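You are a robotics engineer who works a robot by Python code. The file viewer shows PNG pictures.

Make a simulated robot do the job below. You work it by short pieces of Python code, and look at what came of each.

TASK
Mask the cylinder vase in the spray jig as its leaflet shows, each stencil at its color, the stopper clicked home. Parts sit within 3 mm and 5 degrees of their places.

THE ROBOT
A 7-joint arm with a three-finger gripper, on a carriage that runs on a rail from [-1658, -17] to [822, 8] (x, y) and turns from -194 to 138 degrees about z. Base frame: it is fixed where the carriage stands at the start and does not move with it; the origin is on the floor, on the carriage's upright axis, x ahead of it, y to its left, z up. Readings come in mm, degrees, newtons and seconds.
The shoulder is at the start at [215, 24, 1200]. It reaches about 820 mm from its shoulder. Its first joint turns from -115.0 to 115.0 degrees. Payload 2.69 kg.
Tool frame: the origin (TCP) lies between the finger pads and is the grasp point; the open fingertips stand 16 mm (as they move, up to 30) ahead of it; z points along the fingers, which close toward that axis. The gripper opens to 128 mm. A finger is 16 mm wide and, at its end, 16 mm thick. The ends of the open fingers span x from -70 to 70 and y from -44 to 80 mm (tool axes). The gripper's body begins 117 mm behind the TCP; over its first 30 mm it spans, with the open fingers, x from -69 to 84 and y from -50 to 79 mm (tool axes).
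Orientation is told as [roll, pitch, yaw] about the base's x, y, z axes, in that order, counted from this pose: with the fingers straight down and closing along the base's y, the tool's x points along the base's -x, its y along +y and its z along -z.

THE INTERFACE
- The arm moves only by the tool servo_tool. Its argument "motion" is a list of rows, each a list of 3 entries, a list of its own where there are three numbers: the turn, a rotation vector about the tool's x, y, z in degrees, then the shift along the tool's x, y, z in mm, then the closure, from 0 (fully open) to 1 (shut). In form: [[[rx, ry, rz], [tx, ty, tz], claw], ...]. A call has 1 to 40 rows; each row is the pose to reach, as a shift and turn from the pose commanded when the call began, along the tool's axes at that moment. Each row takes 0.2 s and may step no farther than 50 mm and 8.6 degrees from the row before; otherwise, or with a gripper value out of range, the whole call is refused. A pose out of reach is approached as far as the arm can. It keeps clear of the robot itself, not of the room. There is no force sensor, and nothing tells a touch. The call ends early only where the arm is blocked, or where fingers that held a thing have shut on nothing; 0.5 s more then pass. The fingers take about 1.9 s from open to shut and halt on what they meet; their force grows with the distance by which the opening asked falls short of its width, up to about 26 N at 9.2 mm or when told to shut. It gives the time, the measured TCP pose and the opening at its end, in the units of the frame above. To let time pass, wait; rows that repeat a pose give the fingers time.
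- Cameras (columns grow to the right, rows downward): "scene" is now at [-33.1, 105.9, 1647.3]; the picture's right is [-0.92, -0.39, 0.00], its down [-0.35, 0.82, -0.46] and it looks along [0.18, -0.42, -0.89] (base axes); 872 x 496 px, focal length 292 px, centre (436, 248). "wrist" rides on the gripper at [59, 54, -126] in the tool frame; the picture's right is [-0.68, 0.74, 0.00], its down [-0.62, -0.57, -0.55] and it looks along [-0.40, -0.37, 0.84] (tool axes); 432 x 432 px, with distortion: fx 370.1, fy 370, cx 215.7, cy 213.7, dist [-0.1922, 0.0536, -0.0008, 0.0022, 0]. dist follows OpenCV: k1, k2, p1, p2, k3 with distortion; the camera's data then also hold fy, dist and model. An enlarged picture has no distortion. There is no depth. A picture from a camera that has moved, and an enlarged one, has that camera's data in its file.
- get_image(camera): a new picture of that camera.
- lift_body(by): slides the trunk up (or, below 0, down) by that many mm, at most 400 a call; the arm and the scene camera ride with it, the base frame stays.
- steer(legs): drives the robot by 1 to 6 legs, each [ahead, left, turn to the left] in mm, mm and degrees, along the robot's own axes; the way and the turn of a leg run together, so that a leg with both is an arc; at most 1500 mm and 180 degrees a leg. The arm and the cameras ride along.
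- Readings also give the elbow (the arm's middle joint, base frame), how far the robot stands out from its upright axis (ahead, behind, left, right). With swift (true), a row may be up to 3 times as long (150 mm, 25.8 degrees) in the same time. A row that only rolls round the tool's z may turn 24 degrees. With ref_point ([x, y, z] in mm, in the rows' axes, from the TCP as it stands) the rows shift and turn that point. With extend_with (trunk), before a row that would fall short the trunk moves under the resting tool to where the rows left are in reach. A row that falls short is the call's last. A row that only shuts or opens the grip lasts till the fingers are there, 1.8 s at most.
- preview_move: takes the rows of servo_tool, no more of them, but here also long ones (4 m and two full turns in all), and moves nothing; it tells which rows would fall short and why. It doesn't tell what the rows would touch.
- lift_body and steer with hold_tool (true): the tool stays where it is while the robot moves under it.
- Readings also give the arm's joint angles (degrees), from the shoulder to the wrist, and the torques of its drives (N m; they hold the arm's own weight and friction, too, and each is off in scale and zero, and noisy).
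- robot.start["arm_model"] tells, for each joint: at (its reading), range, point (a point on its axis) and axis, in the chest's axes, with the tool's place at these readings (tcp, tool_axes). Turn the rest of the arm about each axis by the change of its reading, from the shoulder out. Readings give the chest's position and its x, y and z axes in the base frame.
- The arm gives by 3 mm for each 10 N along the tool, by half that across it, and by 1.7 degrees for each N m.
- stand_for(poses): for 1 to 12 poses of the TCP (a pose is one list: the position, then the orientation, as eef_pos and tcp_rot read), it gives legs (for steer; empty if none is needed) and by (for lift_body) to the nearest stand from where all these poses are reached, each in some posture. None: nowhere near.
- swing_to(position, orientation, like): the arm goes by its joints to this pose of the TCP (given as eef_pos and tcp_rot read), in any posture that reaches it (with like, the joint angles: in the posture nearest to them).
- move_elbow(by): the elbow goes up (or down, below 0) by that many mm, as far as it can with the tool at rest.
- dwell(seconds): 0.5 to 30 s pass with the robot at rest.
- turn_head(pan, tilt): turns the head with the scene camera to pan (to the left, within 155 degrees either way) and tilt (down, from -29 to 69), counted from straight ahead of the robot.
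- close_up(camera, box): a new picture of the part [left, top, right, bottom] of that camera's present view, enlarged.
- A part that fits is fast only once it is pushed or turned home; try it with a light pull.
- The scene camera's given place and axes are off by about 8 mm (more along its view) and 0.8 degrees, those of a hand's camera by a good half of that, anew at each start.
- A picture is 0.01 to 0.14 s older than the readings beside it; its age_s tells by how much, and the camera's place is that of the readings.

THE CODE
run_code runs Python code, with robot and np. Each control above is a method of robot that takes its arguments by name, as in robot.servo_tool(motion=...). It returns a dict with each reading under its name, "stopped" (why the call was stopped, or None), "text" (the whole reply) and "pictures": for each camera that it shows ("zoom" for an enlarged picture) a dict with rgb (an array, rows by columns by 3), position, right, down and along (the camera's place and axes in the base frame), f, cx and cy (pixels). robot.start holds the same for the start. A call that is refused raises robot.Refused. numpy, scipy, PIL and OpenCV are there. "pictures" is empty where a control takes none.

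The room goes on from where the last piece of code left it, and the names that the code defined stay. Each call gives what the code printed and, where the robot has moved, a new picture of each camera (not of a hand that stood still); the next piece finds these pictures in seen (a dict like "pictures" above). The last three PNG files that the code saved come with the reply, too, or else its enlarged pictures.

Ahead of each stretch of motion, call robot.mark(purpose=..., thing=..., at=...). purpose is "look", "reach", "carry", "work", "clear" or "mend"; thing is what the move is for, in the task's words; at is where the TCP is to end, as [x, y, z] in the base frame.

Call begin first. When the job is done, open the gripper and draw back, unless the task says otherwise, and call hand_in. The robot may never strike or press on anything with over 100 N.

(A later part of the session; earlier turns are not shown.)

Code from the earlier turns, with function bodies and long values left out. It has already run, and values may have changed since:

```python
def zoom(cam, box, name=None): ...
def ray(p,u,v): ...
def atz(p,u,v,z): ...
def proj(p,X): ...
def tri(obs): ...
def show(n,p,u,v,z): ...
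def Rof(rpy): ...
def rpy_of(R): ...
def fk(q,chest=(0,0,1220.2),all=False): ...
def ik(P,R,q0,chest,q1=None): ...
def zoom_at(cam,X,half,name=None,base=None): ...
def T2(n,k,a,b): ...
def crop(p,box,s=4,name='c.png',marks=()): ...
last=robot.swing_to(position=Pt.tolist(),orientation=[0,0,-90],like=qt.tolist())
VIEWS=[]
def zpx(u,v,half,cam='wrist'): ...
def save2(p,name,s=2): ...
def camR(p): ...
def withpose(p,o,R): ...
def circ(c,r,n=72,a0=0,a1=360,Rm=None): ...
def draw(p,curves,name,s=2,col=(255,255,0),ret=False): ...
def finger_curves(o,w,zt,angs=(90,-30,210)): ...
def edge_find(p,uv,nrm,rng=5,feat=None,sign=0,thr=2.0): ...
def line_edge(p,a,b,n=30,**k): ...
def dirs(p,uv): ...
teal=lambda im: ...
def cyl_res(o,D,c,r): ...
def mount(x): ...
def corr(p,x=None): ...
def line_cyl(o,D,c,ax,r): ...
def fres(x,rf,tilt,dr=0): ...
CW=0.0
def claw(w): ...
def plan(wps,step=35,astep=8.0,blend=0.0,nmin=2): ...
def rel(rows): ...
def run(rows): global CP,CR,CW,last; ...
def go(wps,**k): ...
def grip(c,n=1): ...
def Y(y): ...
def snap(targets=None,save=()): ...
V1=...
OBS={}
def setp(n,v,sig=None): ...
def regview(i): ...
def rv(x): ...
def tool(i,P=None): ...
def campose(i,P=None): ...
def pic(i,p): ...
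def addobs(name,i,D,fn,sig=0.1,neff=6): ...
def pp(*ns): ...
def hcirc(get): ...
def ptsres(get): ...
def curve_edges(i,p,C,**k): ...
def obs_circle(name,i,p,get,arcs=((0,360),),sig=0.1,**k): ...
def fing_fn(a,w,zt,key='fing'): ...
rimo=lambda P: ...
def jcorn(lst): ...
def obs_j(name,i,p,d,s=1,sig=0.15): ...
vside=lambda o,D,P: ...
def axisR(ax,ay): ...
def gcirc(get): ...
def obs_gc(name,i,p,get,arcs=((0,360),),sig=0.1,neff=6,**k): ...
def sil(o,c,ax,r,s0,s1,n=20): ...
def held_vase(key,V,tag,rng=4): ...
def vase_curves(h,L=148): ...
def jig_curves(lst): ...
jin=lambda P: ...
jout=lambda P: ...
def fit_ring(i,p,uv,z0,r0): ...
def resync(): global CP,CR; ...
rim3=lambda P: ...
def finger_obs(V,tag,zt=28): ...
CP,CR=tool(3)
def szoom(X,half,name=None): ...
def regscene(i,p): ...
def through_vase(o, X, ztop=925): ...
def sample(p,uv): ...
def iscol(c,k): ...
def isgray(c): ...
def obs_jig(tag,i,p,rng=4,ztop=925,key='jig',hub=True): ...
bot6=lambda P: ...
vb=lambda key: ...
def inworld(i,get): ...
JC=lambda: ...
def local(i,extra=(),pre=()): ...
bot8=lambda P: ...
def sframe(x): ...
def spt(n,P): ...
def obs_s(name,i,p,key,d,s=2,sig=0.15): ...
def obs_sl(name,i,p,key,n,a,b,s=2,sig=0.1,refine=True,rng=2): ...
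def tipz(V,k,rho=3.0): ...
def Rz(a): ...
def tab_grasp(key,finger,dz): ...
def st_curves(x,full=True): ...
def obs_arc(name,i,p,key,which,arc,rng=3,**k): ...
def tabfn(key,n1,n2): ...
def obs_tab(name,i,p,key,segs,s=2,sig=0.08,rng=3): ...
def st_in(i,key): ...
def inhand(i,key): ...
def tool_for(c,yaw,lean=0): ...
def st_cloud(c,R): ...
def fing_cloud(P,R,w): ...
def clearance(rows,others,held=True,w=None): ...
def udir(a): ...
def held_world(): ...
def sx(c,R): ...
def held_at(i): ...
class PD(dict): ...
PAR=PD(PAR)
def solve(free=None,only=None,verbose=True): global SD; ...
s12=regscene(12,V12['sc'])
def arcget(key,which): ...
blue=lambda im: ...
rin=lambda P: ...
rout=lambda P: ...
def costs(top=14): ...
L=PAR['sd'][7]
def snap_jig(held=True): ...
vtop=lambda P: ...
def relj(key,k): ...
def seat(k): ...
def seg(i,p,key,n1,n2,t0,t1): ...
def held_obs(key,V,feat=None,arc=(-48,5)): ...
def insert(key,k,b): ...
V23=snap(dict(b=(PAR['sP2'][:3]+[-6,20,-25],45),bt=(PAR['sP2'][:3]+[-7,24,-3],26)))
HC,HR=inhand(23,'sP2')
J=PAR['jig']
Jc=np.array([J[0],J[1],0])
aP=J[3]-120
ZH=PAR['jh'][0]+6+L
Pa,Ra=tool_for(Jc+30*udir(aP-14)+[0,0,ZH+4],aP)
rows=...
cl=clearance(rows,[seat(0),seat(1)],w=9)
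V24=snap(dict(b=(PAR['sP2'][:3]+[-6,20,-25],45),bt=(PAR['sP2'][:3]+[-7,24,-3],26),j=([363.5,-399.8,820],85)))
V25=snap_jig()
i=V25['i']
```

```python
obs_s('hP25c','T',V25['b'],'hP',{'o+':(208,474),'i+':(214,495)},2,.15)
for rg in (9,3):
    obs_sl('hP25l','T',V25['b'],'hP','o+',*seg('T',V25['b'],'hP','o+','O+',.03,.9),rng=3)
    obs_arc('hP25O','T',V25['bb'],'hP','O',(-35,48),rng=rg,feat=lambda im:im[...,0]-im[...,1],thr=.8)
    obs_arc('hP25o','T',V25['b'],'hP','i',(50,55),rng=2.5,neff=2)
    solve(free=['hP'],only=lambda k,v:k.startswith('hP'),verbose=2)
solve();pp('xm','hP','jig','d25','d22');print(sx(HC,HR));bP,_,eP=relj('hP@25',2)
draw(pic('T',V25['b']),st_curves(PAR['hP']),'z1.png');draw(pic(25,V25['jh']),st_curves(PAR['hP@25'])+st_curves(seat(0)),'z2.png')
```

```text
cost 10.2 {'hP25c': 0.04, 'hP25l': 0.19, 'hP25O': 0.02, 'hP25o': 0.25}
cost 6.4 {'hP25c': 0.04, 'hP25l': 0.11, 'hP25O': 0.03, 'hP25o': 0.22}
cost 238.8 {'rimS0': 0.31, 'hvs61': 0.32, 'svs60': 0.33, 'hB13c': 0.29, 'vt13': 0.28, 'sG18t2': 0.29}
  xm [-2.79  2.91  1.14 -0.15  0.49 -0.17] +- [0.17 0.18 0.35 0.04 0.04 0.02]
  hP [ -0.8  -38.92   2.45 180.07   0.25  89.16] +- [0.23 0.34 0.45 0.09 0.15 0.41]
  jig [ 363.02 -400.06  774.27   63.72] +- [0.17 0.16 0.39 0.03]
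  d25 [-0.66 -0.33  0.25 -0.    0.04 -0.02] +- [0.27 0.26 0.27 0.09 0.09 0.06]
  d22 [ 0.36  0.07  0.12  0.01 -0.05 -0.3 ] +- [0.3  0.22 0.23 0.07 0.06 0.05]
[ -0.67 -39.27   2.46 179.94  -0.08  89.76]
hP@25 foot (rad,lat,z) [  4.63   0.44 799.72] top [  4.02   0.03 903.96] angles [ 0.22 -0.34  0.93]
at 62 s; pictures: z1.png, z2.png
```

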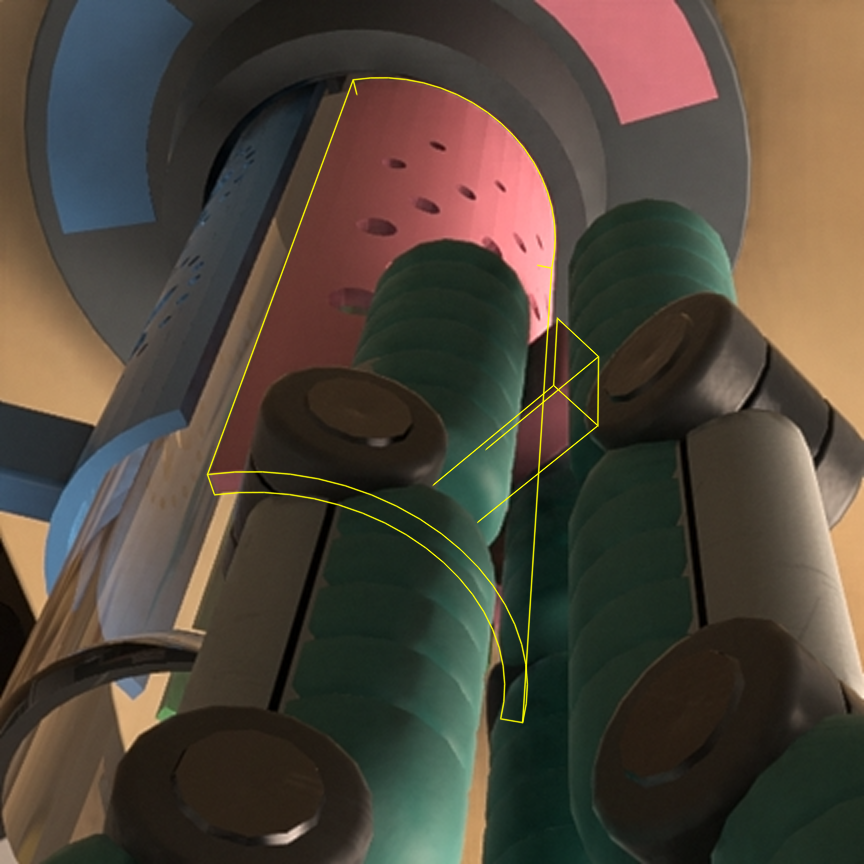

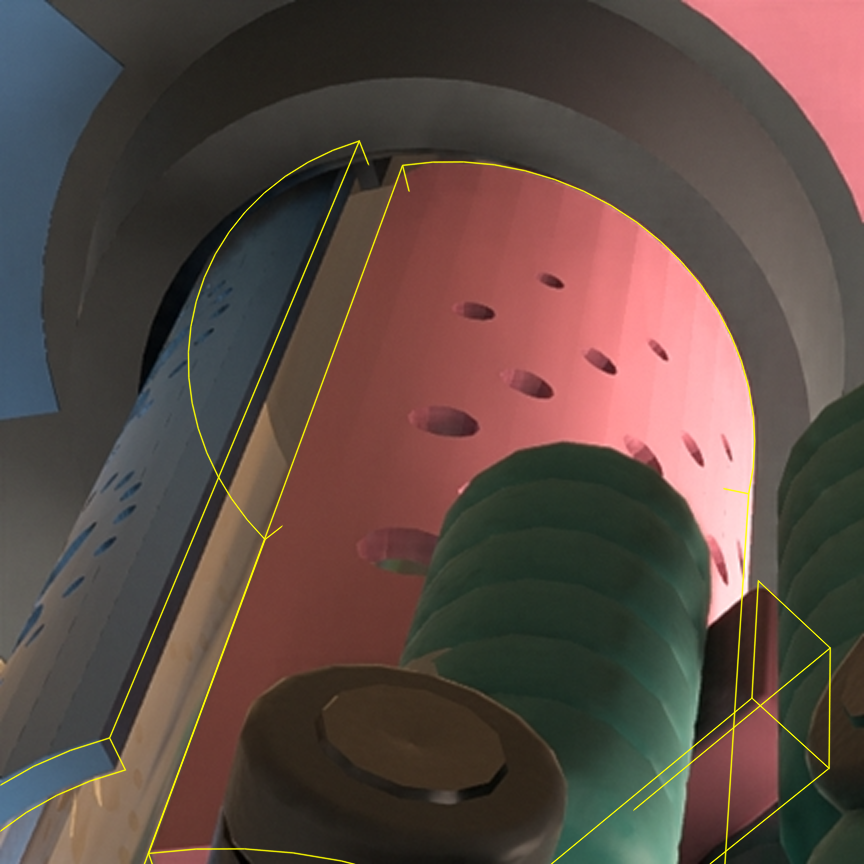

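```python
key,k,b='hP',2,bP
A=Rz(PAR['jig'][3]+120*k);R1=Rz(-0.55)@CR
d=np.array([0.8-b[0],-b[1]-0.18,791-b[2]])
go([(CP+A@[d[0]+.2,d[1],796-b[2]],R1,1.0,4),(CP+A@d,R1,1.0,4)])
V=snap_jig();b,_,_=relj(f"{key}@{V['i']}",k)
draw(pic('T',V['b']),st_curves(PAR[key]),'z1.png')
assert abs(b[0]-.3)<1.3 and abs(b[1])<1.3 and b[2]<792.2
d=np.array([0.25-b[0],-b[1],0])*0.8
go([(CP+A@(d+[0,0,-2.5]),CR,1.0,4),(CP+A@(d+[0,0,781-b[2]]),CR,1.0,4)])
V=snap_jig();relj(f"{key}@{V['i']}",k);V27=V
draw(pic('T',V['b']),st_curves(PAR[key]),'z2.png');save2(V['sct'],'z3.png',1)
```

```text
rows 4 stopped None t 65.1 | cmd [ 385.02 -432.85  897.6 ] [   0.08    0.06 -147.08] | meas [384.7, -432.7, 897.5] [0.2, 0.3, -147.2] w 7.1
  q [25.5, 59.6, 34.9, 106.0, -11.6, 45.5, 49.8] tau [0.54, 0.69, -14.4, -4.24, 0.24, 0.09, 0.16] chest [152.8, 1.9, 1118.9]
view 26 tool from cam [ 383.43 -433.98  897.74] [  -0.03    0.18 -147.14]
jig pts 75 80 tool [ 384.4  -432.73  896.99] [   0.09    0.26 -147.19] d [ 0.33  0.61 -0.63  0.   -0.02 -0.02] [ 0.05  0.05 -0.09  0.    0.   -0.  ]
hP@26 foot (rad,lat,z) [  0.75   0.04 790.36] top [  0.12  -0.55 894.6 ] angles [ 0.33 -0.35 -0.07]
rows 4 stopped None t 67.2 | cmd [ 384.77 -432.53  888.25] [   0.08    0.06 -147.08] | meas [384.2, -432.8, 889.8] [0.0, 0.2, -147.3] w 7.1
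  q [25.3, 59.8, 36.2, 106.0, -11.3, 44.1, 50.4] tau [0.85, -0.34, -13.01, -3.46, 0.21, -0.03, 0.08] chest [152.7, 1.9, 1118.9]
view 27 tool from cam [ 383.3  -433.94  890.42] [   0.      0.08 -147.21]
jig pts 77 80 tool [ 384.46 -432.79  889.07] [   0.04    0.22 -147.21] d [ 0.7   0.58 -1.03  0.01 -0.09  0.05] [ 0.05  0.07 -0.06  0.    0.   -0.  ]
hP@27 foot (rad,lat,z) [  0.73  -0.01 782.46] top [  0.2   -0.53 886.7 ] angles [ 0.29 -0.29 -0.09]
at 68 s; pictures: scene, wrist, z1.png, z2.png, z3.png
```

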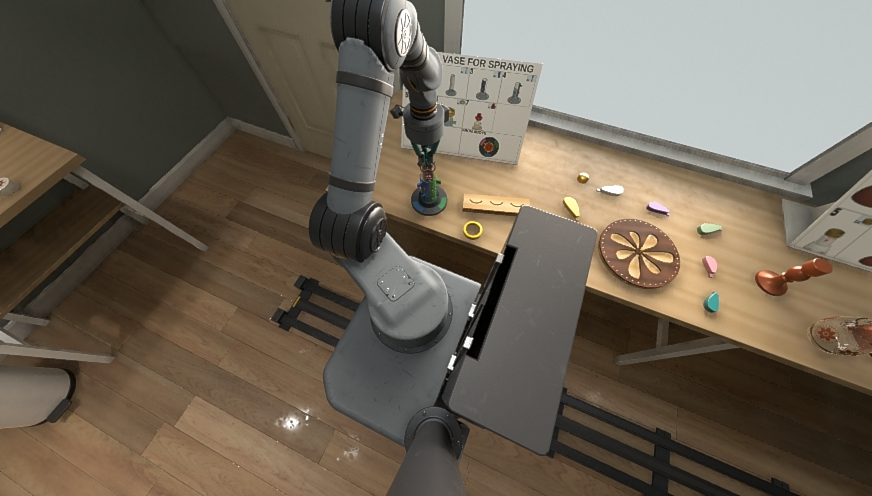

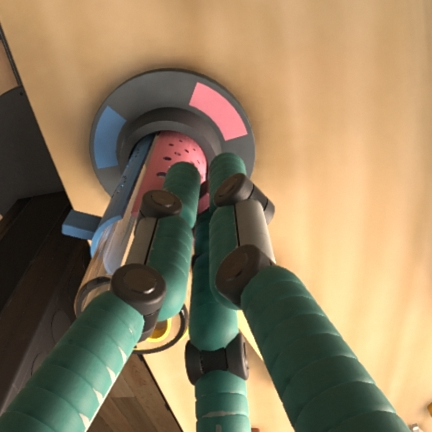

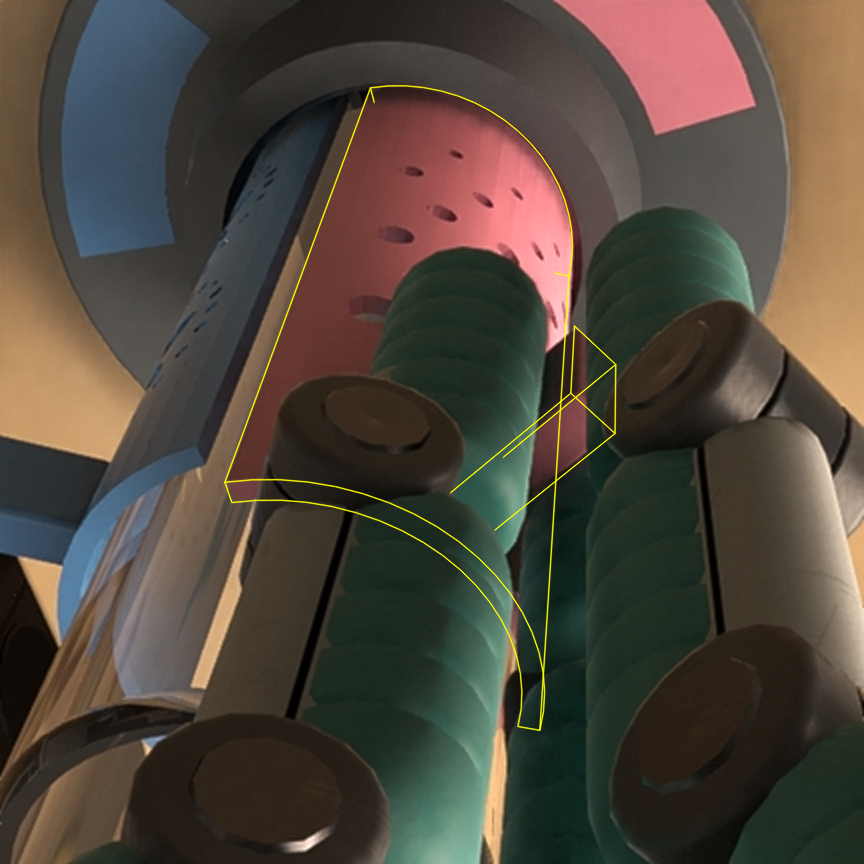

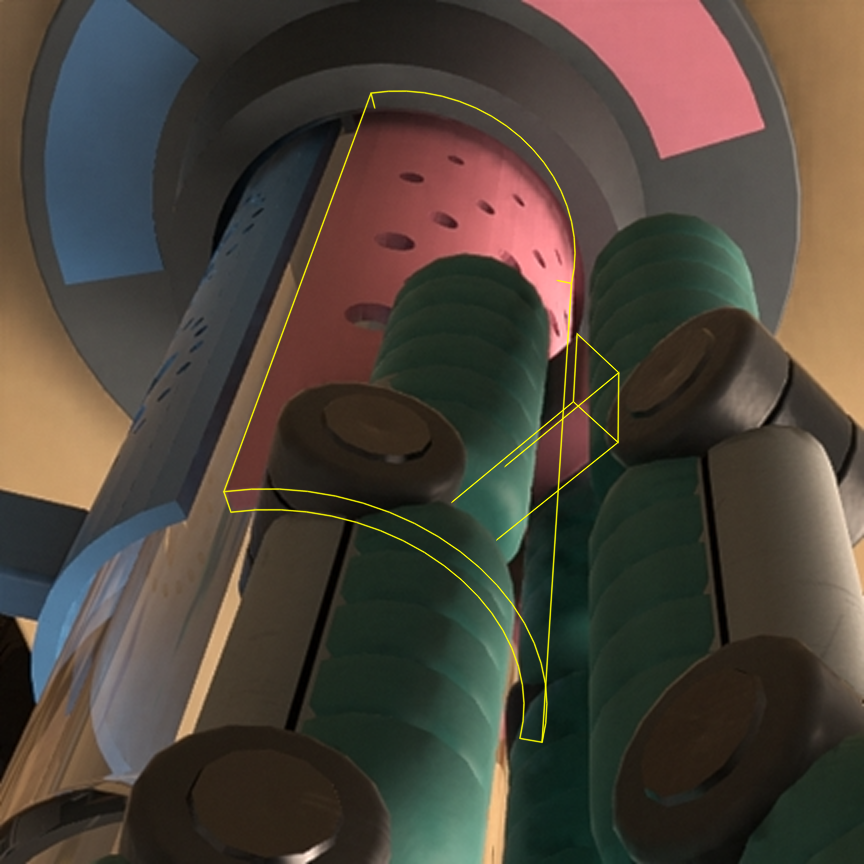

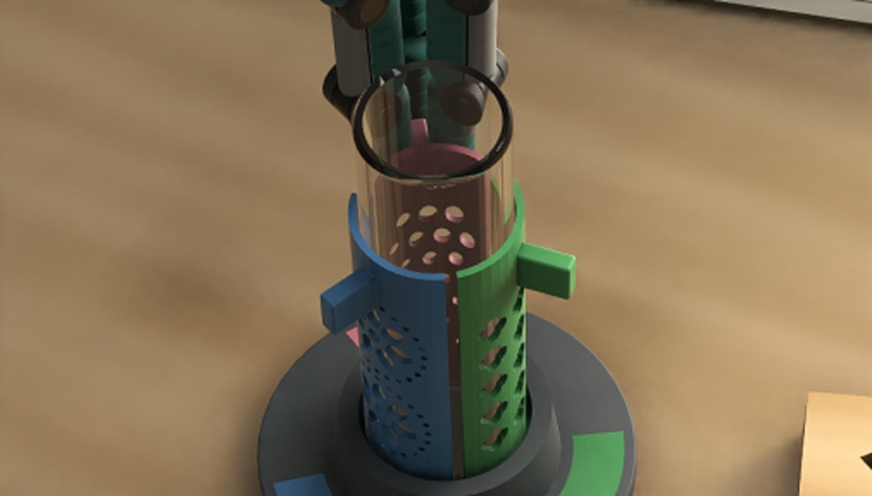

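```python
A=Rz(PAR['jig'][3]+240);rc=PAR['ring']
robot.mark(purpose='clear',thing='pink stencil',at=(CP+A@[20,0,34]).tolist())
run([(CP+[0,0,0.8],CR,1.0),(CP+[0,0,0.8],CR,claw(25))])
YR=Y(PAR['jig'][3]-150)
rows=plan([(CP+A@[20,0,34],CR,CW,18),([345,-478,925],Y(-132),CW,32),([255,-435,890],Y(-108),claw(48),36),([rc[0]+4,rc[1]-6,845],YR,claw(78),34),([rc[0],rc[1],822],YR,claw(78),18)],blend=0.6)
cl=clearance(rows,[seat(0),seat(1),seat(2)],held=False);print(cl)
print(robot.preview_move(motion=rel(rows+[(np.array([rc[0],rc[1],794.5]),YR,claw(70))]))['text'])
assert cl[:,3:].min()>0.3 and cl[3:,3:].min()>9 and last['gripper_width']>20
robot.mark(purpose='reach',thing='yellow ring',at=[rc[0],rc[1],795])
run(rows)
V28=snap(dict(r=(rc[:3]-[0,0,5],40),j=([363.5,-399.8,830],90)));regview(28)
def ring_curves(c,Rm=np.eye(3)): return [circ(c,PAR['ring'][3],Rm=Rm),circ(c-.8*Rm[:,2],PAR['ring'][4],Rm=Rm),circ(c-15.2*Rm[:,2],PAR['ring'][4],Rm=Rm)]
draw(pic(28,V28['r']),ring_curves(rc[:3]),'z1.png')
```

```text
rows 2 stopped None t 68.6 | cmd [ 384.77 -432.53  889.05] [   0.08    0.06 -147.08] | meas [384.2, -432.8, 889.7] [0.0, 0.2, -147.3] w 25.4
  q [25.3, 59.8, 36.1, 106.1, -11.2, 44.0, 50.4] tau [0.48, 0.02, -14.69, -3.69, 0.28, 0.07, 0.04] chest [152.8, 1.8, 1118.9]
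[[ 387.23 -436.22  896.58    1.09    3.56]
 [ 392.15 -443.6   911.65    4.69    7.33]
 [ 387.19 -453.35  922.26    9.54   15.28]
 [ 363.25 -467.66  924.3    13.33   15.29]
 [ 335.99 -472.24  920.9    20.25   17.85]
 [ 307.   -459.84  910.22   24.83   25.24]
 [ 277.86 -445.92  898.89   25.24   34.49]
 [ 252.13 -428.86  886.91   41.04   51.82]
 [ 233.52 -405.29  873.61   40.94   56.86]
 [ 215.85 -380.86  860.12   43.73   61.49]
 [ 199.91 -358.78  846.26   57.28   74.43]
 [ 193.48 -349.63  830.34   77.72   92.36]
 [ 192.03 -347.45  822.     87.99  101.87]]
every row is in reach
rows 13 stopped None t 71.9 | cmd [ 192.03 -347.45  822.  ] [  0.     0.   -86.28] | meas [192.2, -347.7, 821.8] [-0.1, 0.0, -86.3] w 78.0
  q [41.1, 78.0, 38.1, 131.7, -3.3, 11.7, -35.6] tau [0.63, -0.5, -12.14, -1.19, 0.26, 0.24, 0.1] chest [152.9, 1.9, 1118.9]
view 28 tool from cam [ 191.48 -347.48  819.71] [ -0.11   0.09 -86.3 ]
at 72 s; pictures: scene, wrist, z1.png
```

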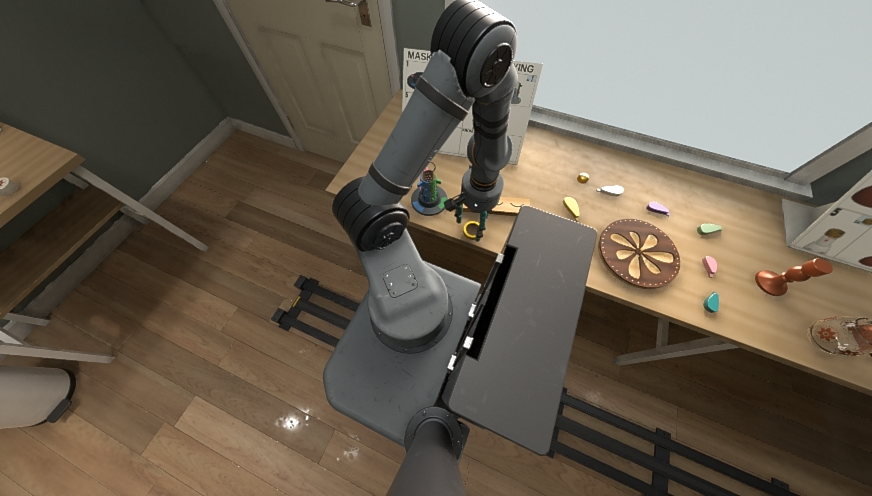

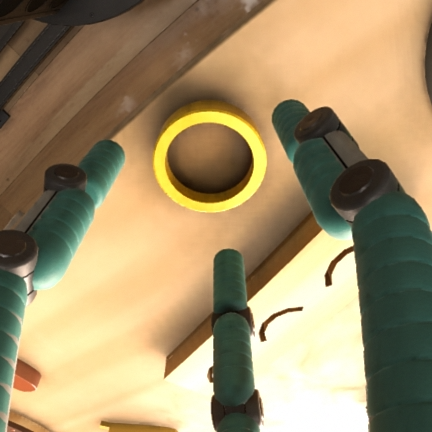

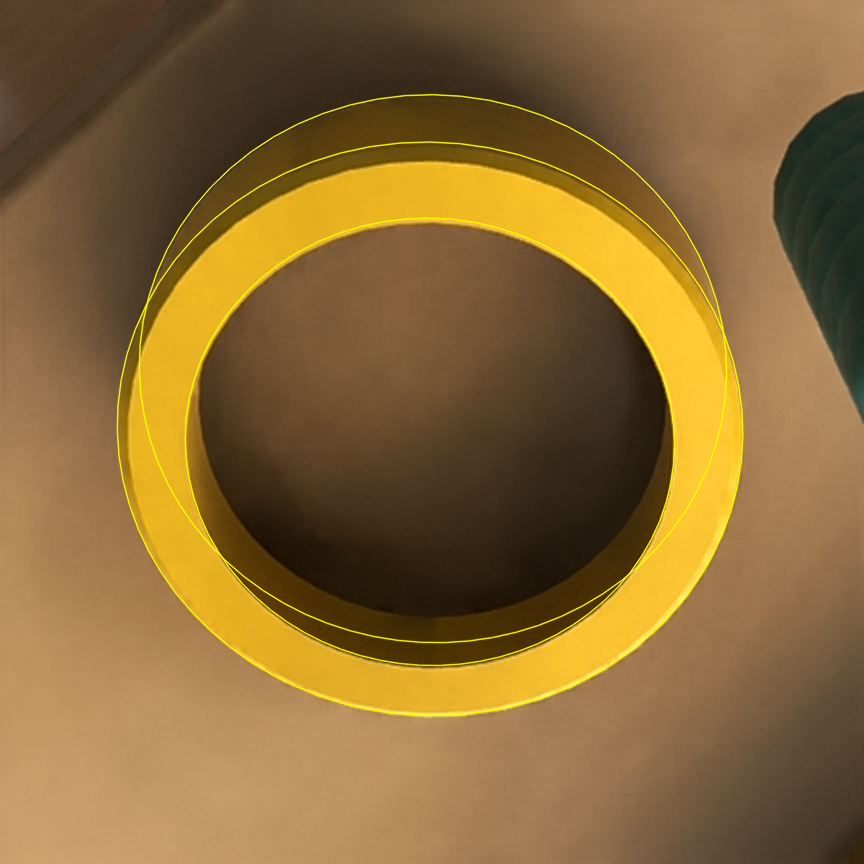

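```python
red=lambda im:im[...,0]
setp('rg2',[27.8,15.2],[1,2])
rtop=lambda P:(P['ring'][:3],P['rg2'][0]);rbot=lambda P:(P['ring'][:3]-[0,0,P['rg2'][1]],P['ring'][4])
for rg in (5,2.5):
    obs_circle('ri28',28,V28['r'],rin,rng=rg,feat=red);obs_circle('rt28',28,V28['r'],rtop,arcs=((0,140),),rng=rg,feat=red);obs_circle('ro28',28,V28['r'],rout,arcs=((180,300),),rng=rg,feat=red)
    solve(free=['d28','rg2'],only=lambda k,v:v[0]==28,verbose=False)
obs_circle('rb28',28,V28['r'],rbot,arcs=((10,90),),rng=4,feat=lambda im:im[...,2],thr=.8)
solve(free=['d28','rg2','ring','d22','d12']);pp('ring','rg2','d28');print(tool(28)[0])
off=tool(28)[0]-CP;rc=PAR['ring']
tz=rc[2]-PAR['rg2'][1]+2.3+29.8;print(tz)
sJ=szoom([363,-400,850],26,'z3.png')
rows=plan([(np.array([rc[0],rc[1],tz])-off*0.8,YR,claw(68),12)])
P_,R_,_=rows[-1];run(rows+[(P_,R_,1.0)]*2)
V29=snap(dict(r=(rc[:3]-[0,0,5],44)));regview(29)
draw(pic(29,V29['r']),ring_curves(rc[:3]),'z1.png');szoom(rc[:3],16,'z2.png');
```

```text
cost 240.3 {'rimS0': 0.31, 'hvs61': 0.32, 'svs60': 0.33, 'hB13c': 0.29, 'vt13': 0.28, 'sG18t2': 0.29, 'rb28': 0.28}
  ring [ 192.02 -347.49  777.37   22.57   28.91] +- [0.07 0.09 0.28 0.04 0.05]
  rg2 [27.93 16.52] +- [0.08 0.38]
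  d28 [ 0.33  0.39  0.43 -0.01  0.02  0.  ] +- [0.16 0.17 0.27 0.09 0.09 0.1 ]
[ 192.16 -347.2   821.19]
792.9495524677043
rows 6 stopped None t 74.1 | cmd [ 191.91 -347.69  793.6 ] [  0.     0.   -86.28] | meas [190.8, -347.4, 794.0] [-0.1, 0.1, -86.3] w 57.2
  q [40.5, 78.8, 44.1, 130.0, -2.5, 6.9, -34.2] tau [0.57, -0.17, -12.82, -0.72, 0.15, 0.26, 0.1] chest [152.8, 1.8, 1118.9]
view 29 tool from cam [ 191.4  -347.96  794.15] [ -0.05   0.19 -86.29]
at 74 s; pictures: scene, wrist, z3.png, z1.png, z2.png
```

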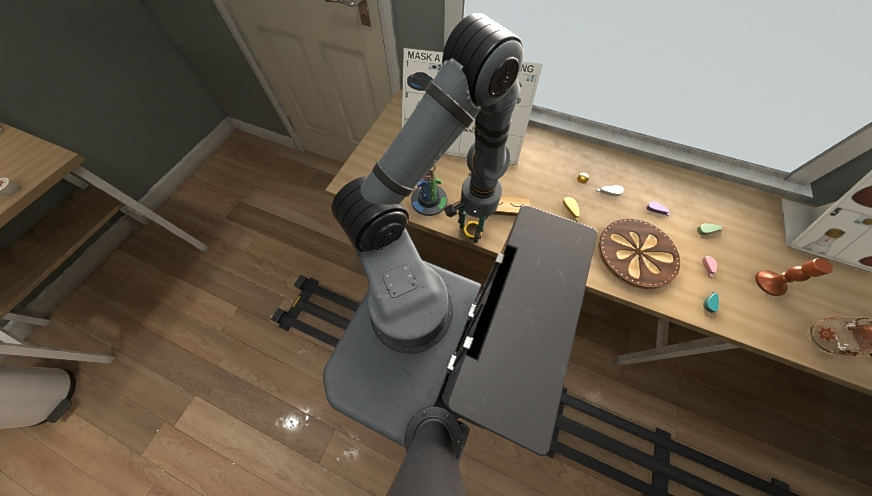

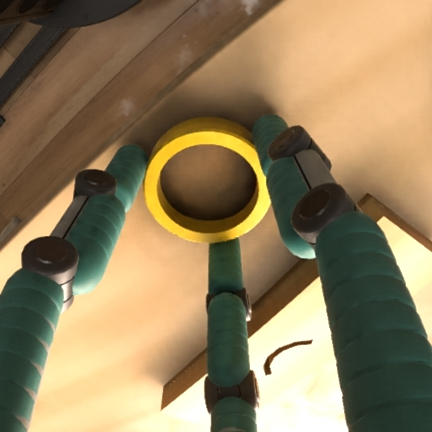

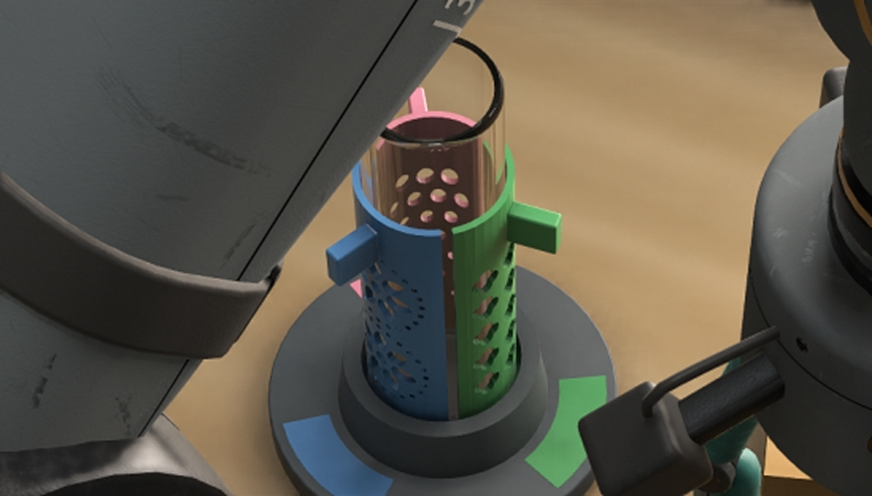

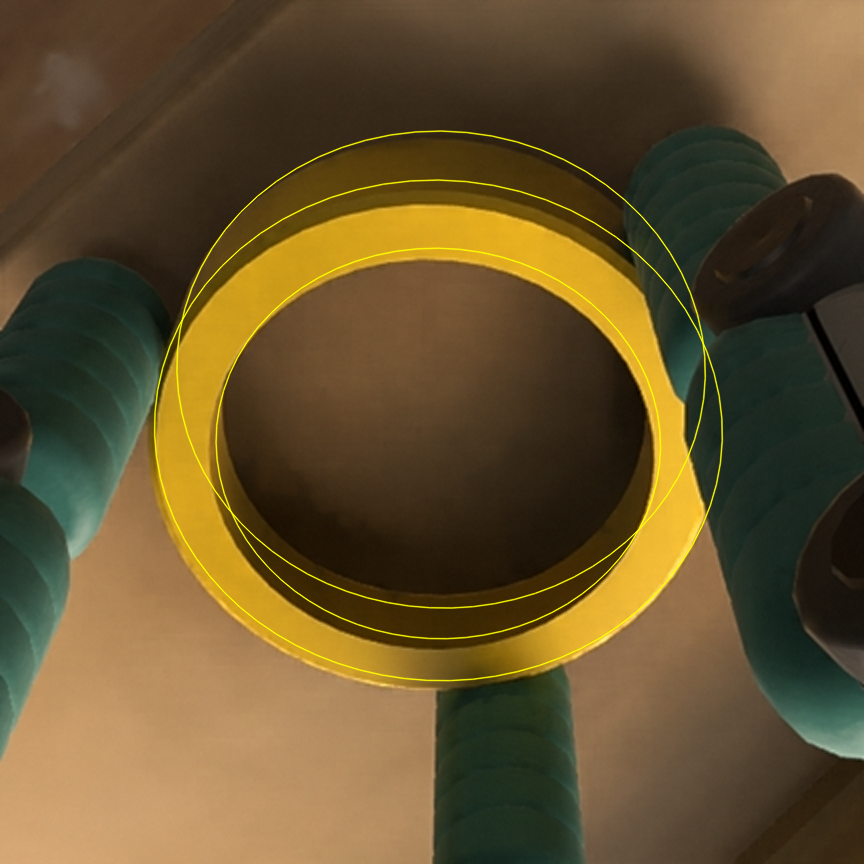

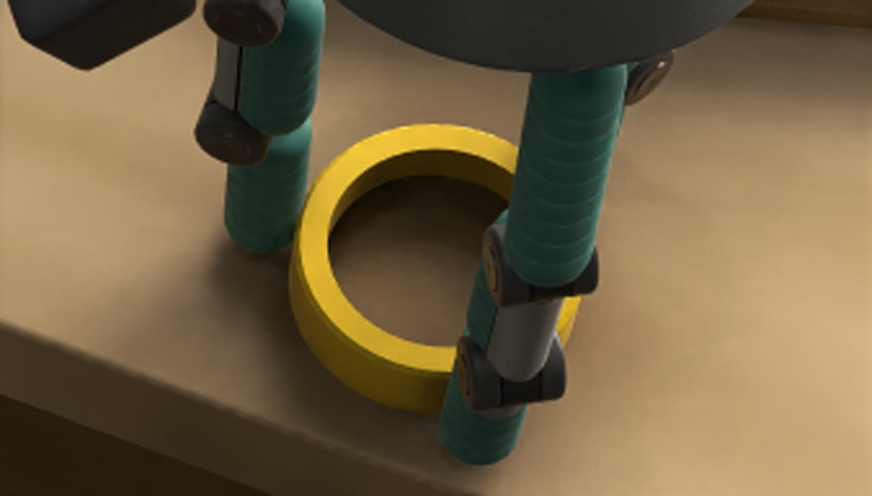

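```python
J=PAR['jig']
robot.mark(purpose='carry',thing='yellow ring',at=[J[0],J[1],913])
go([(CP+[0,0,30],YR,1.0,18),([250,-365,950],YR,1.0,38),([298,-380,976],YR,1.0,34),([J[0]-4,J[1]+1,975],YR,1.0,28),([J[0],J[1],960],YR,1.0,12)],blend=0.7)
if last['stopped']: snap();resync()
def snap_top():
    t=dict(j=([363.2,-400,780],70),r=(CP+CR@[0,0,24],42))
    V=snap(t);i=len(VIEWS)-1;regview(i)
    V['sc']=szoom([363.2,-400,800],24);V['sct']=szoom([363.2,-400,905],22);V['sid']=regscene(i,V['sc']);V['i']=i
    for rg in (9,3):
        n=obs_jig(str(i),i,V['j'],rng=rg);local(i)
        m=obs_jig(V['sid'],V['sid'],V['sc'],rng=rg/2);local(V['sid'])
    print('jig pts',n,m,'tool',tool(i)[0],rpy_of(tool(i)[1]),'d',PAR[f'd{i}'])
    return V
V30=snap_top()
setp('hr',[0,0,16.5,0,0],[.5,.5,2,2,2])
def ring_w(i,key='hr',P=None):
    P=P or PAR;p,R=tool(i,P);return p+R@P[key][:3],R@axisR(*P[key][3:])@np.diag([1,-1,-1.])
draw(pic(30,V30['r']),ring_curves(*ring_w(30))[:1]+[circ(PAR['vtop'],PAR['vr'][0])],'z1.png');draw(pic(V30['sid'],V30['sct']),ring_curves(*ring_w(30))[:1]+[circ(PAR['vtop'],PAR['vr'][0])],'z2.png',s=1);save2(V30['r'],'z3.png')
```

```text
rows 12 stopped None t 76.9 | cmd [ 363.02 -400.06  960.  ] [  0.     0.   -86.28] | meas [364.0, -399.6, 958.5] [-0.1, 0.1, -86.3] w 57.2
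  q [30.9, 55.6, 19.9, 115.0, -14.0, 52.7, -14.3] tau [0.76, 0.37, -12.47, -4.63, 0.28, 0.12, 0.02] chest [152.9, 1.7, 1118.9]
view 30 tool from cam [ 364.27 -400.07  958.88] [ -0.03   0.14 -86.29]
jig pts 76 80 tool [ 364.33 -399.3   958.64] [ -0.04   0.16 -86.29] d [ 0.2   0.53 -0.05  0.05 -0.02  0.01]
at 77 s; pictures: scene, wrist, z1.png, z2.png, z3.png
```

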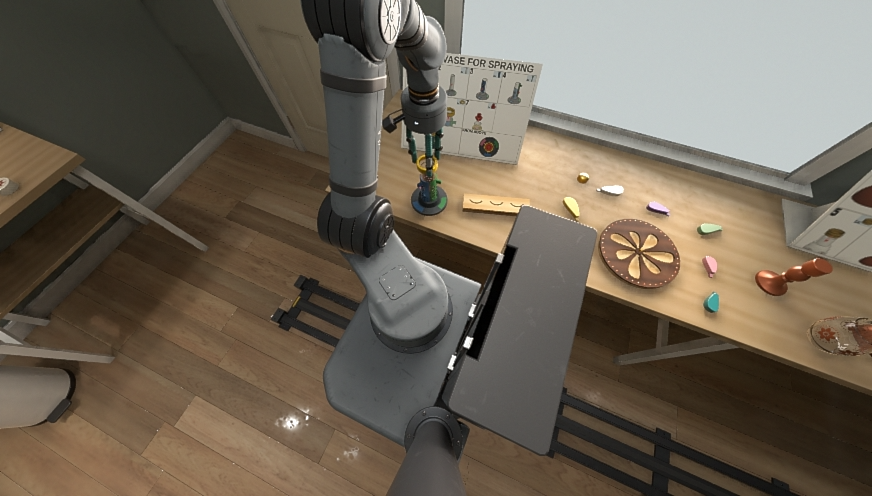

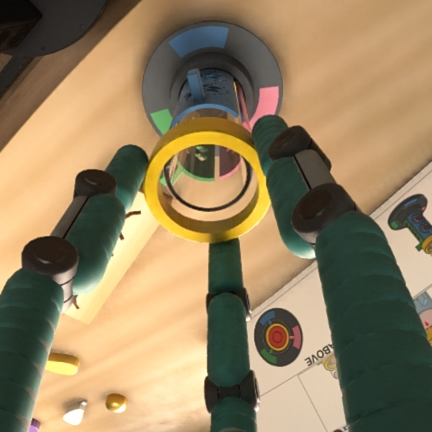

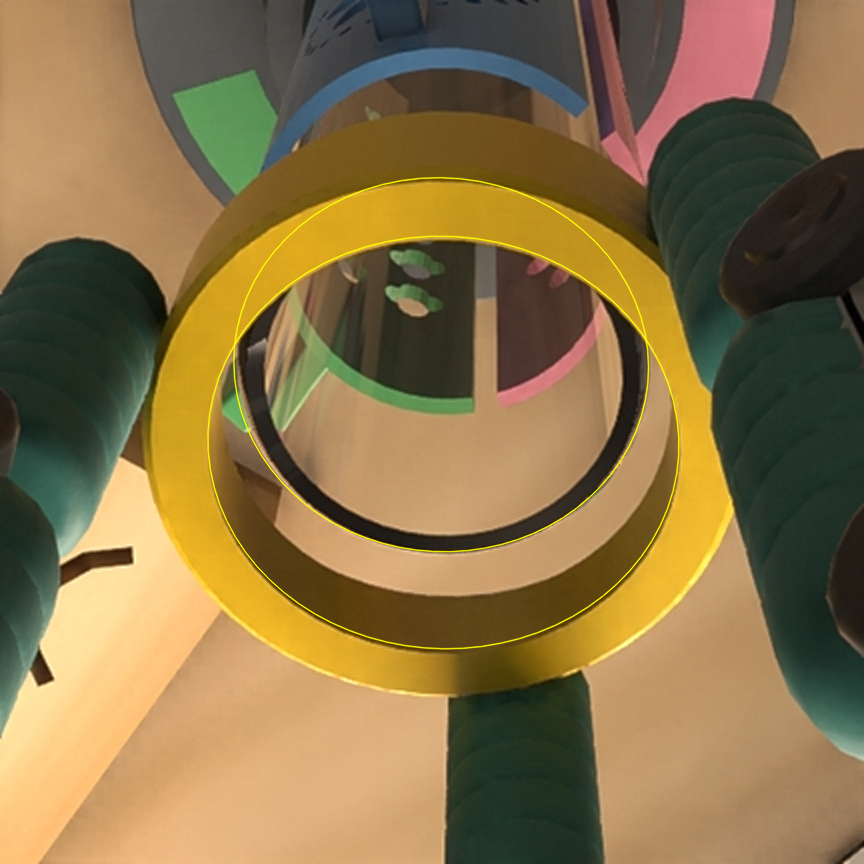

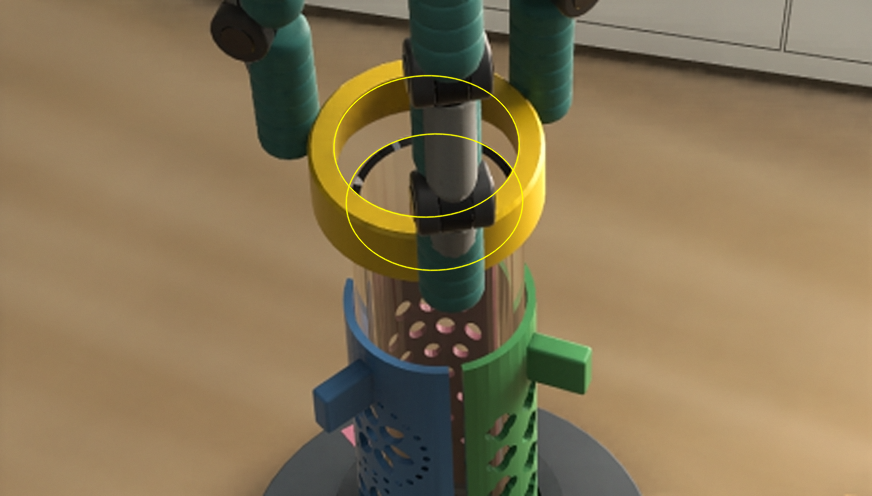

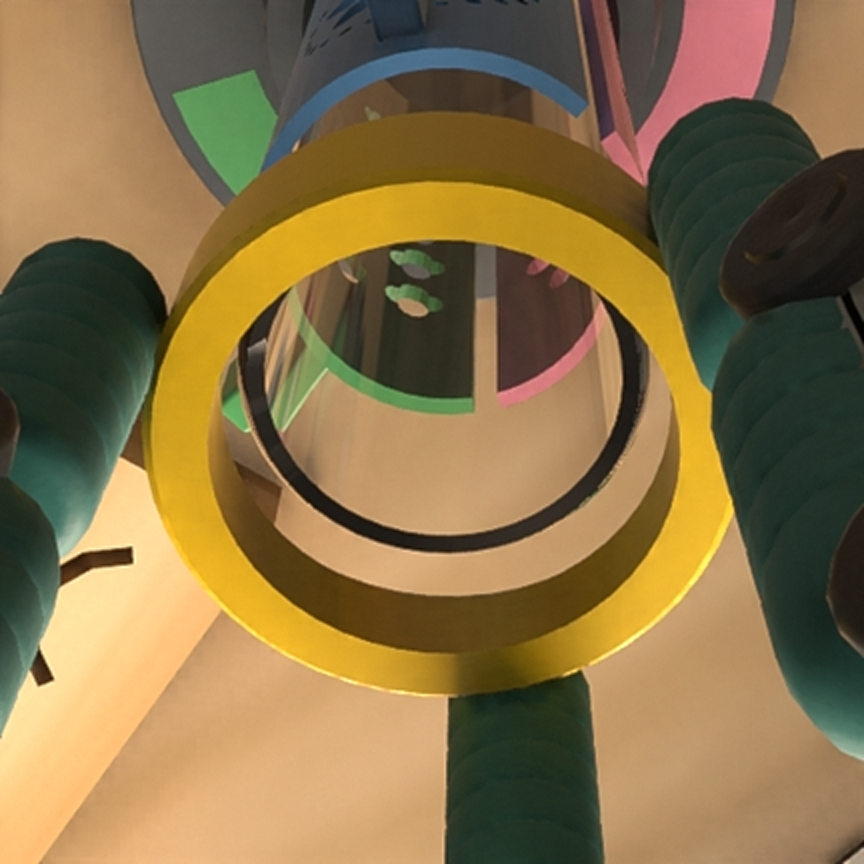

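```python
def hrg(which,key='hr'):
    def g(P):
        Rm=axisR(*P[key][3:]);dz,r=dict(i=(0,P['ring'][3]),t=(0,P['rg2'][0]),o=(.8,P['ring'][4]),b=(P['rg2'][1],P['ring'][4]),s=(P['rs'][0],P['ring'][3]))[which]
        return P[key][:3]+dz*Rm[:,2],r,Rm
    return g
setp('rs',[11],3);OBS.pop('rb28');PAR['rg2'][1]=15.5
yel=lambda im:im[...,0]-im[...,2];lum=lambda im:im.mean(2)
sid=V30['sid']
setp('vt2',PAR['vtop'],[2,2,.3]);setp('vi',[19.7,21.6],[1,.5])
vin=lambda key:(lambda P:(P[key],P['vi'][0]));vou=lambda key:(lambda P:(P[key],P['vi'][1]))
for rg in (5,2.5):
    obs_gc('hr30i','T',V30['r'],hrg('i'),rng=rg,feat=yel);obs_gc('hr30t','T',V30['r'],hrg('t'),arcs=((-20,70),),rng=rg,feat=yel)
    obs_gc('hr30b','T',V30['r'],hrg('b'),arcs=((-10,70),),rng=rg,feat=yel);obs_gc('hr30s','T',V30['r'],hrg('s'),arcs=((160,260),),rng=rg*1.5)
    obs_gc('hr30si',sid,V30['sct'],inworld(30,hrg('i')),arcs=((-10,130),(180,300)),rng=rg*.7,feat=yel,sig=.2)
    obs_circle('v30i',30,V30['r'],vin('vt2'),arcs=((170,290),),rng=rg,feat=lum,sign=-1);obs_circle('v30o',30,V30['r'],vou('vt2'),arcs=((170,290),),rng=rg,feat=lum,sign=1)
    obs_circle('v1i',1,V1['vt'],vin('vase'),arcs=((170,290),),rng=rg*1.5,feat=lum,sign=-1);obs_circle('v1o',1,V1['vt'],vou('vase'),arcs=((170,290),),rng=rg*1.5,feat=lum,sign=1)
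    for n,Ls in enumerate(sil(campose(sid)[0],PAR['vt2'],np.array([0,0,1.]),PAR['vr'][0],-20,-28,10)):
        addobs(f'v30s{n}',sid,dirs(V30['sct'],curve_edges(sid,V30['sct'],Ls,rng=2,thr=1)),lambda o,D,P:line_cyl(o,D,P['vt2'],np.array([0,0,1.]),P['vr'][0]),0.3,2)
    solve(free=['hr','rs','rg2','vt2','vi','d30'],verbose=False)
print({k:len(OBS[k][1]) for k in OBS if k.startswith(('v30','v1','hr30'))})
solve(free=['hr','rs','rg2','vt2','vi','d30']);pp('hr','rs','rg2','vt2','vi','vtop','jig')
c,R=ring_w(30);cs=c-PAR['rs'][0]*R[:,2];print('ring top',c,'shoulder',cs,'tilt',np.degrees(R[:2,2]),'need',PAR['vt2']-cs)
draw(pic(30,V30['r']),ring_curves(c,R)[:1]+[circ(cs,PAR['ring'][3],Rm=R),circ(PAR['vt2'],PAR['vi'][0]),circ(PAR['vt2'],PAR['vi'][1])]+[st_curves(seat(k))[1] for k in range(3)],'z1.png')
```

```text
{'hr30i': 58, 'hr30t': 15, 'hr30b': 12, 'hr30s': 16, 'hr30si': 35, 'v30i': 20, 'v30o': 20, 'v1i': 20, 'v1o': 20, 'v30s0': 6, 'v30s1': 8}
cost 249.0 {'rimS0': 0.31, 'hvs61': 0.32, 'svs60': 0.33, 'hB13c': 0.29, 'vt13': 0.28, 'sG18t2': 0.29}
  hr [-0.08 -0.02 15.82 -0.31  0.37] +- [0.08 0.09 0.21 0.24 0.22]
  rs [10.21] +- [0.17]
  rg2 [27.93 16.02] +- [0.04 0.29]
  vt2 [ 362.98 -399.89  922.26] +- [0.14 0.17 0.23]
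  vi [19.58 21.84] +- [0.04 0.04]
  vtop [ 363.08 -399.66  922.66] +- None
  jig [ 363.02 -400.06  774.27   63.72] +- None
ring top [ 364.24 -399.04  942.84] shoulder [ 364.31 -399.08  932.63] tilt [-0.35  0.22] need [ -1.32  -0.81 -10.37]
at 77 s; pictures: z1.png
```

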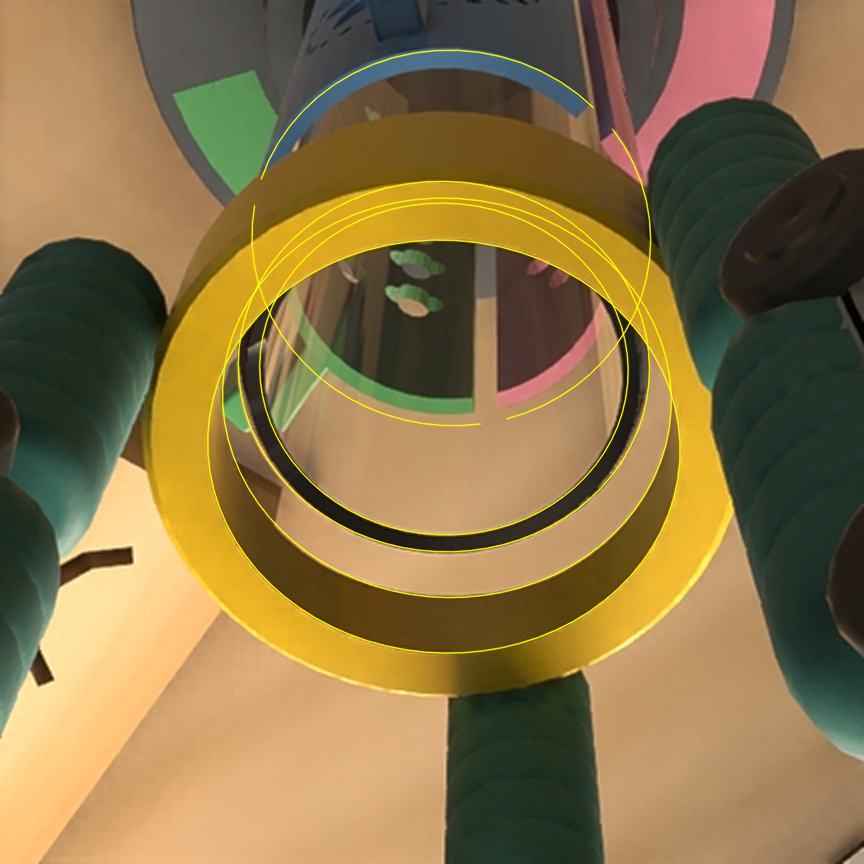

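```python
def ring_state(V):
    c,R=ring_w(V['i']);cs=c-PAR['rs'][0]*R[:,2];need=PAR['vt2']-cs;print('shoulder',cs,'need',need,'give',tool(V['i'])[0]-CP);return cs,need
go([(CP+[-1.3,-0.8,-4],CR,1.0,5),(CP+[-1.3,-0.8,-8.5],CR,1.0,5)])
V31=snap_top();cs,need=ring_state(V31)
assert np.hypot(*need[:2])<1.2
d=np.r_[need[:2]*0.8,0]
go([(CP+d+[0,0,-1],CR,1.0,3),(CP+d+[0,0,-11],CR,1.0,4)])
V32=snap_top();cs,need=ring_state(V32)
draw(pic(32,V32['r']),ring_curves(*ring_w(32))[:1]+[circ(PAR['vt2'],PAR['vi'][0])],'z1.png');save2(V32['sct'],'z2.png',1)
```

```text
rows 3 stopped None t 77.7 | cmd [ 361.72 -400.86  951.5 ] [  0.     0.   -86.28] | meas [361.8, -400.4, 949.7] [0.0, 0.1, -86.3] w 57.2
  q [31.0, 56.1, 21.0, 115.5, -13.4, 50.7, -14.2] tau [0.41, 0.03, -12.39, -3.89, 0.15, 0.1, 0.14] chest [152.8, 1.7, 1118.9]
view 31 tool from cam [ 361.54 -400.75  951.03] [ -0.1    0.16 -86.26]
jig pts 76 80 tool [ 361.75 -400.69  950.65] [ -0.04   0.12 -86.26] d [ 0.08 -0.11  0.29 -0.01 -0.01  0.02]
shoulder [ 361.79 -400.77  924.62] need [ 1.2   0.88 -2.37] give [ 0.03  0.17 -0.85]
Traceback (most recent call last):
  File "code63", line 6, in <module>
    assert np.hypot(*need[:2])<1.2
           ^^^^^^^^^^^^^^^^^^^^^^^
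AssertionError
at 78 s; pictures: scene, wrist, 333_zoom.png, 334_zoom.png, 335_zoom.png
```

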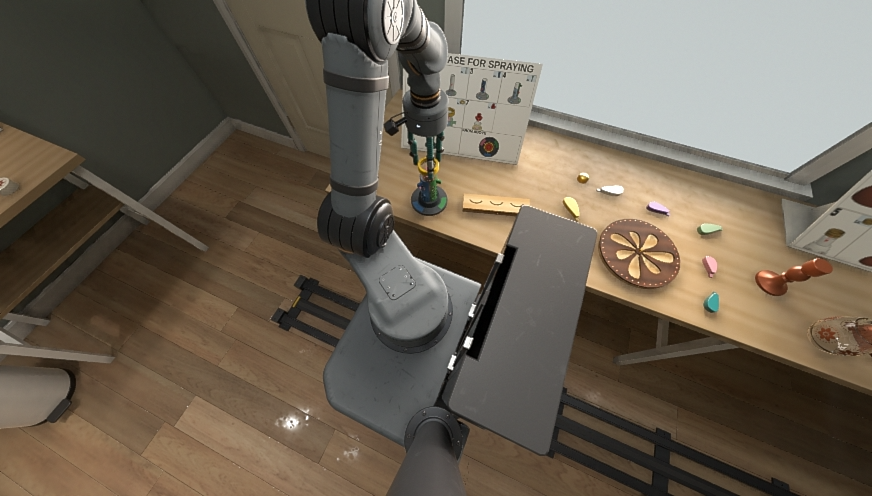

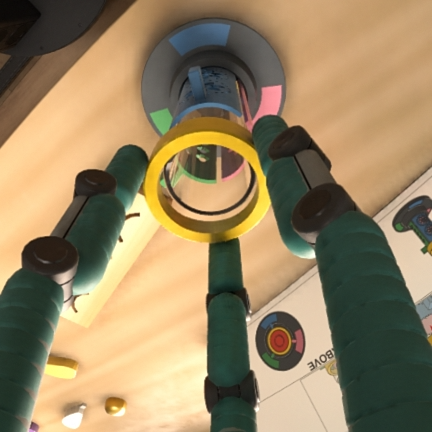

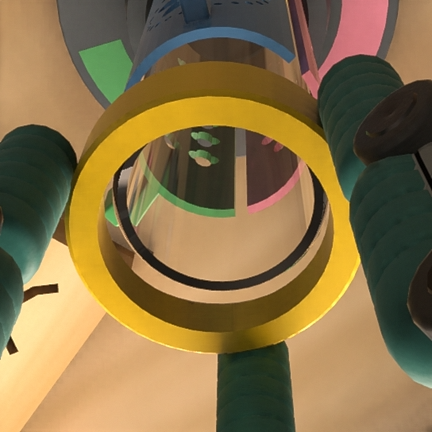

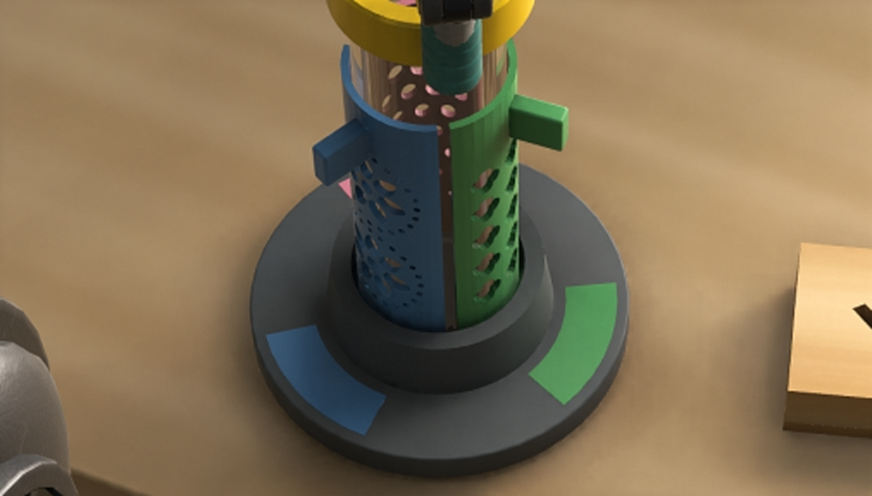

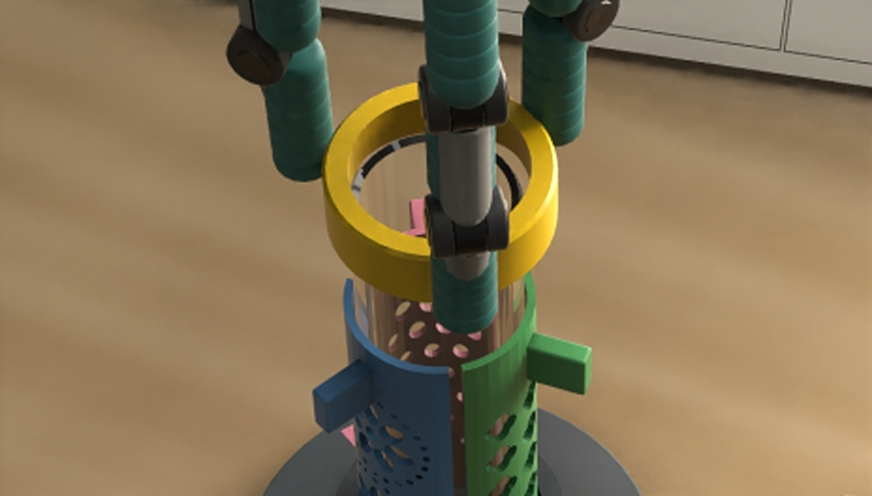

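```python
go([(CP+[1.1,0.8,-1.2],CR,1.0,3)])
V32=snap_top();cs,need=ring_state(V32)
assert np.hypot(*need[:2])<0.75
d=np.r_[need[:2]*0.6,0]
go([(CP+d+[0,0,-1],CR,1.0,3),(CP+d+[0,0,-7],CR,1.0,3)])
V33=snap_top();cs,need=ring_state(V33)
draw(pic(33,V33['r']),ring_curves(*ring_w(33))[:1]+[circ(PAR['vt2'],PAR['vi'][0])],'z1.png');save2(V33['sct'],'z2.png',1)
```

```text
rows 2 stopped None t 78.4 | cmd [ 362.82 -400.06  950.3 ] [  0.     0.   -86.28] | meas [362.7, -400.7, 950.5] [-0.1, 0.1, -86.3] w 57.2
  q [30.8, 56.1, 21.0, 115.5, -13.4, 50.7, -14.0] tau [0.43, -0.17, -11.57, -4.34, 0.08, 0.16, 0.16] chest [152.8, 1.8, 1118.9]
view 32 tool from cam [ 362.45 -401.36  950.43] [ -0.08   0.05 -86.21]
jig pts 76 80 tool [ 362.5  -400.43  950.73] [ -0.09   0.12 -86.26] d [-0.07  0.59  0.27  0.04 -0.   -0.01]
shoulder [ 362.52 -400.51  924.71] need [ 0.47  0.63 -2.45] give [-0.32 -0.38  0.43]
Traceback (most recent call last):
  File "code64", line 4, in <module>
    assert np.hypot(*need[:2])<0.75
           ^^^^^^^^^^^^^^^^^^^^^^^^
AssertionError
at 78 s; pictures: scene, wrist, 340_zoom.png, 341_zoom.png, 342_zoom.png
```

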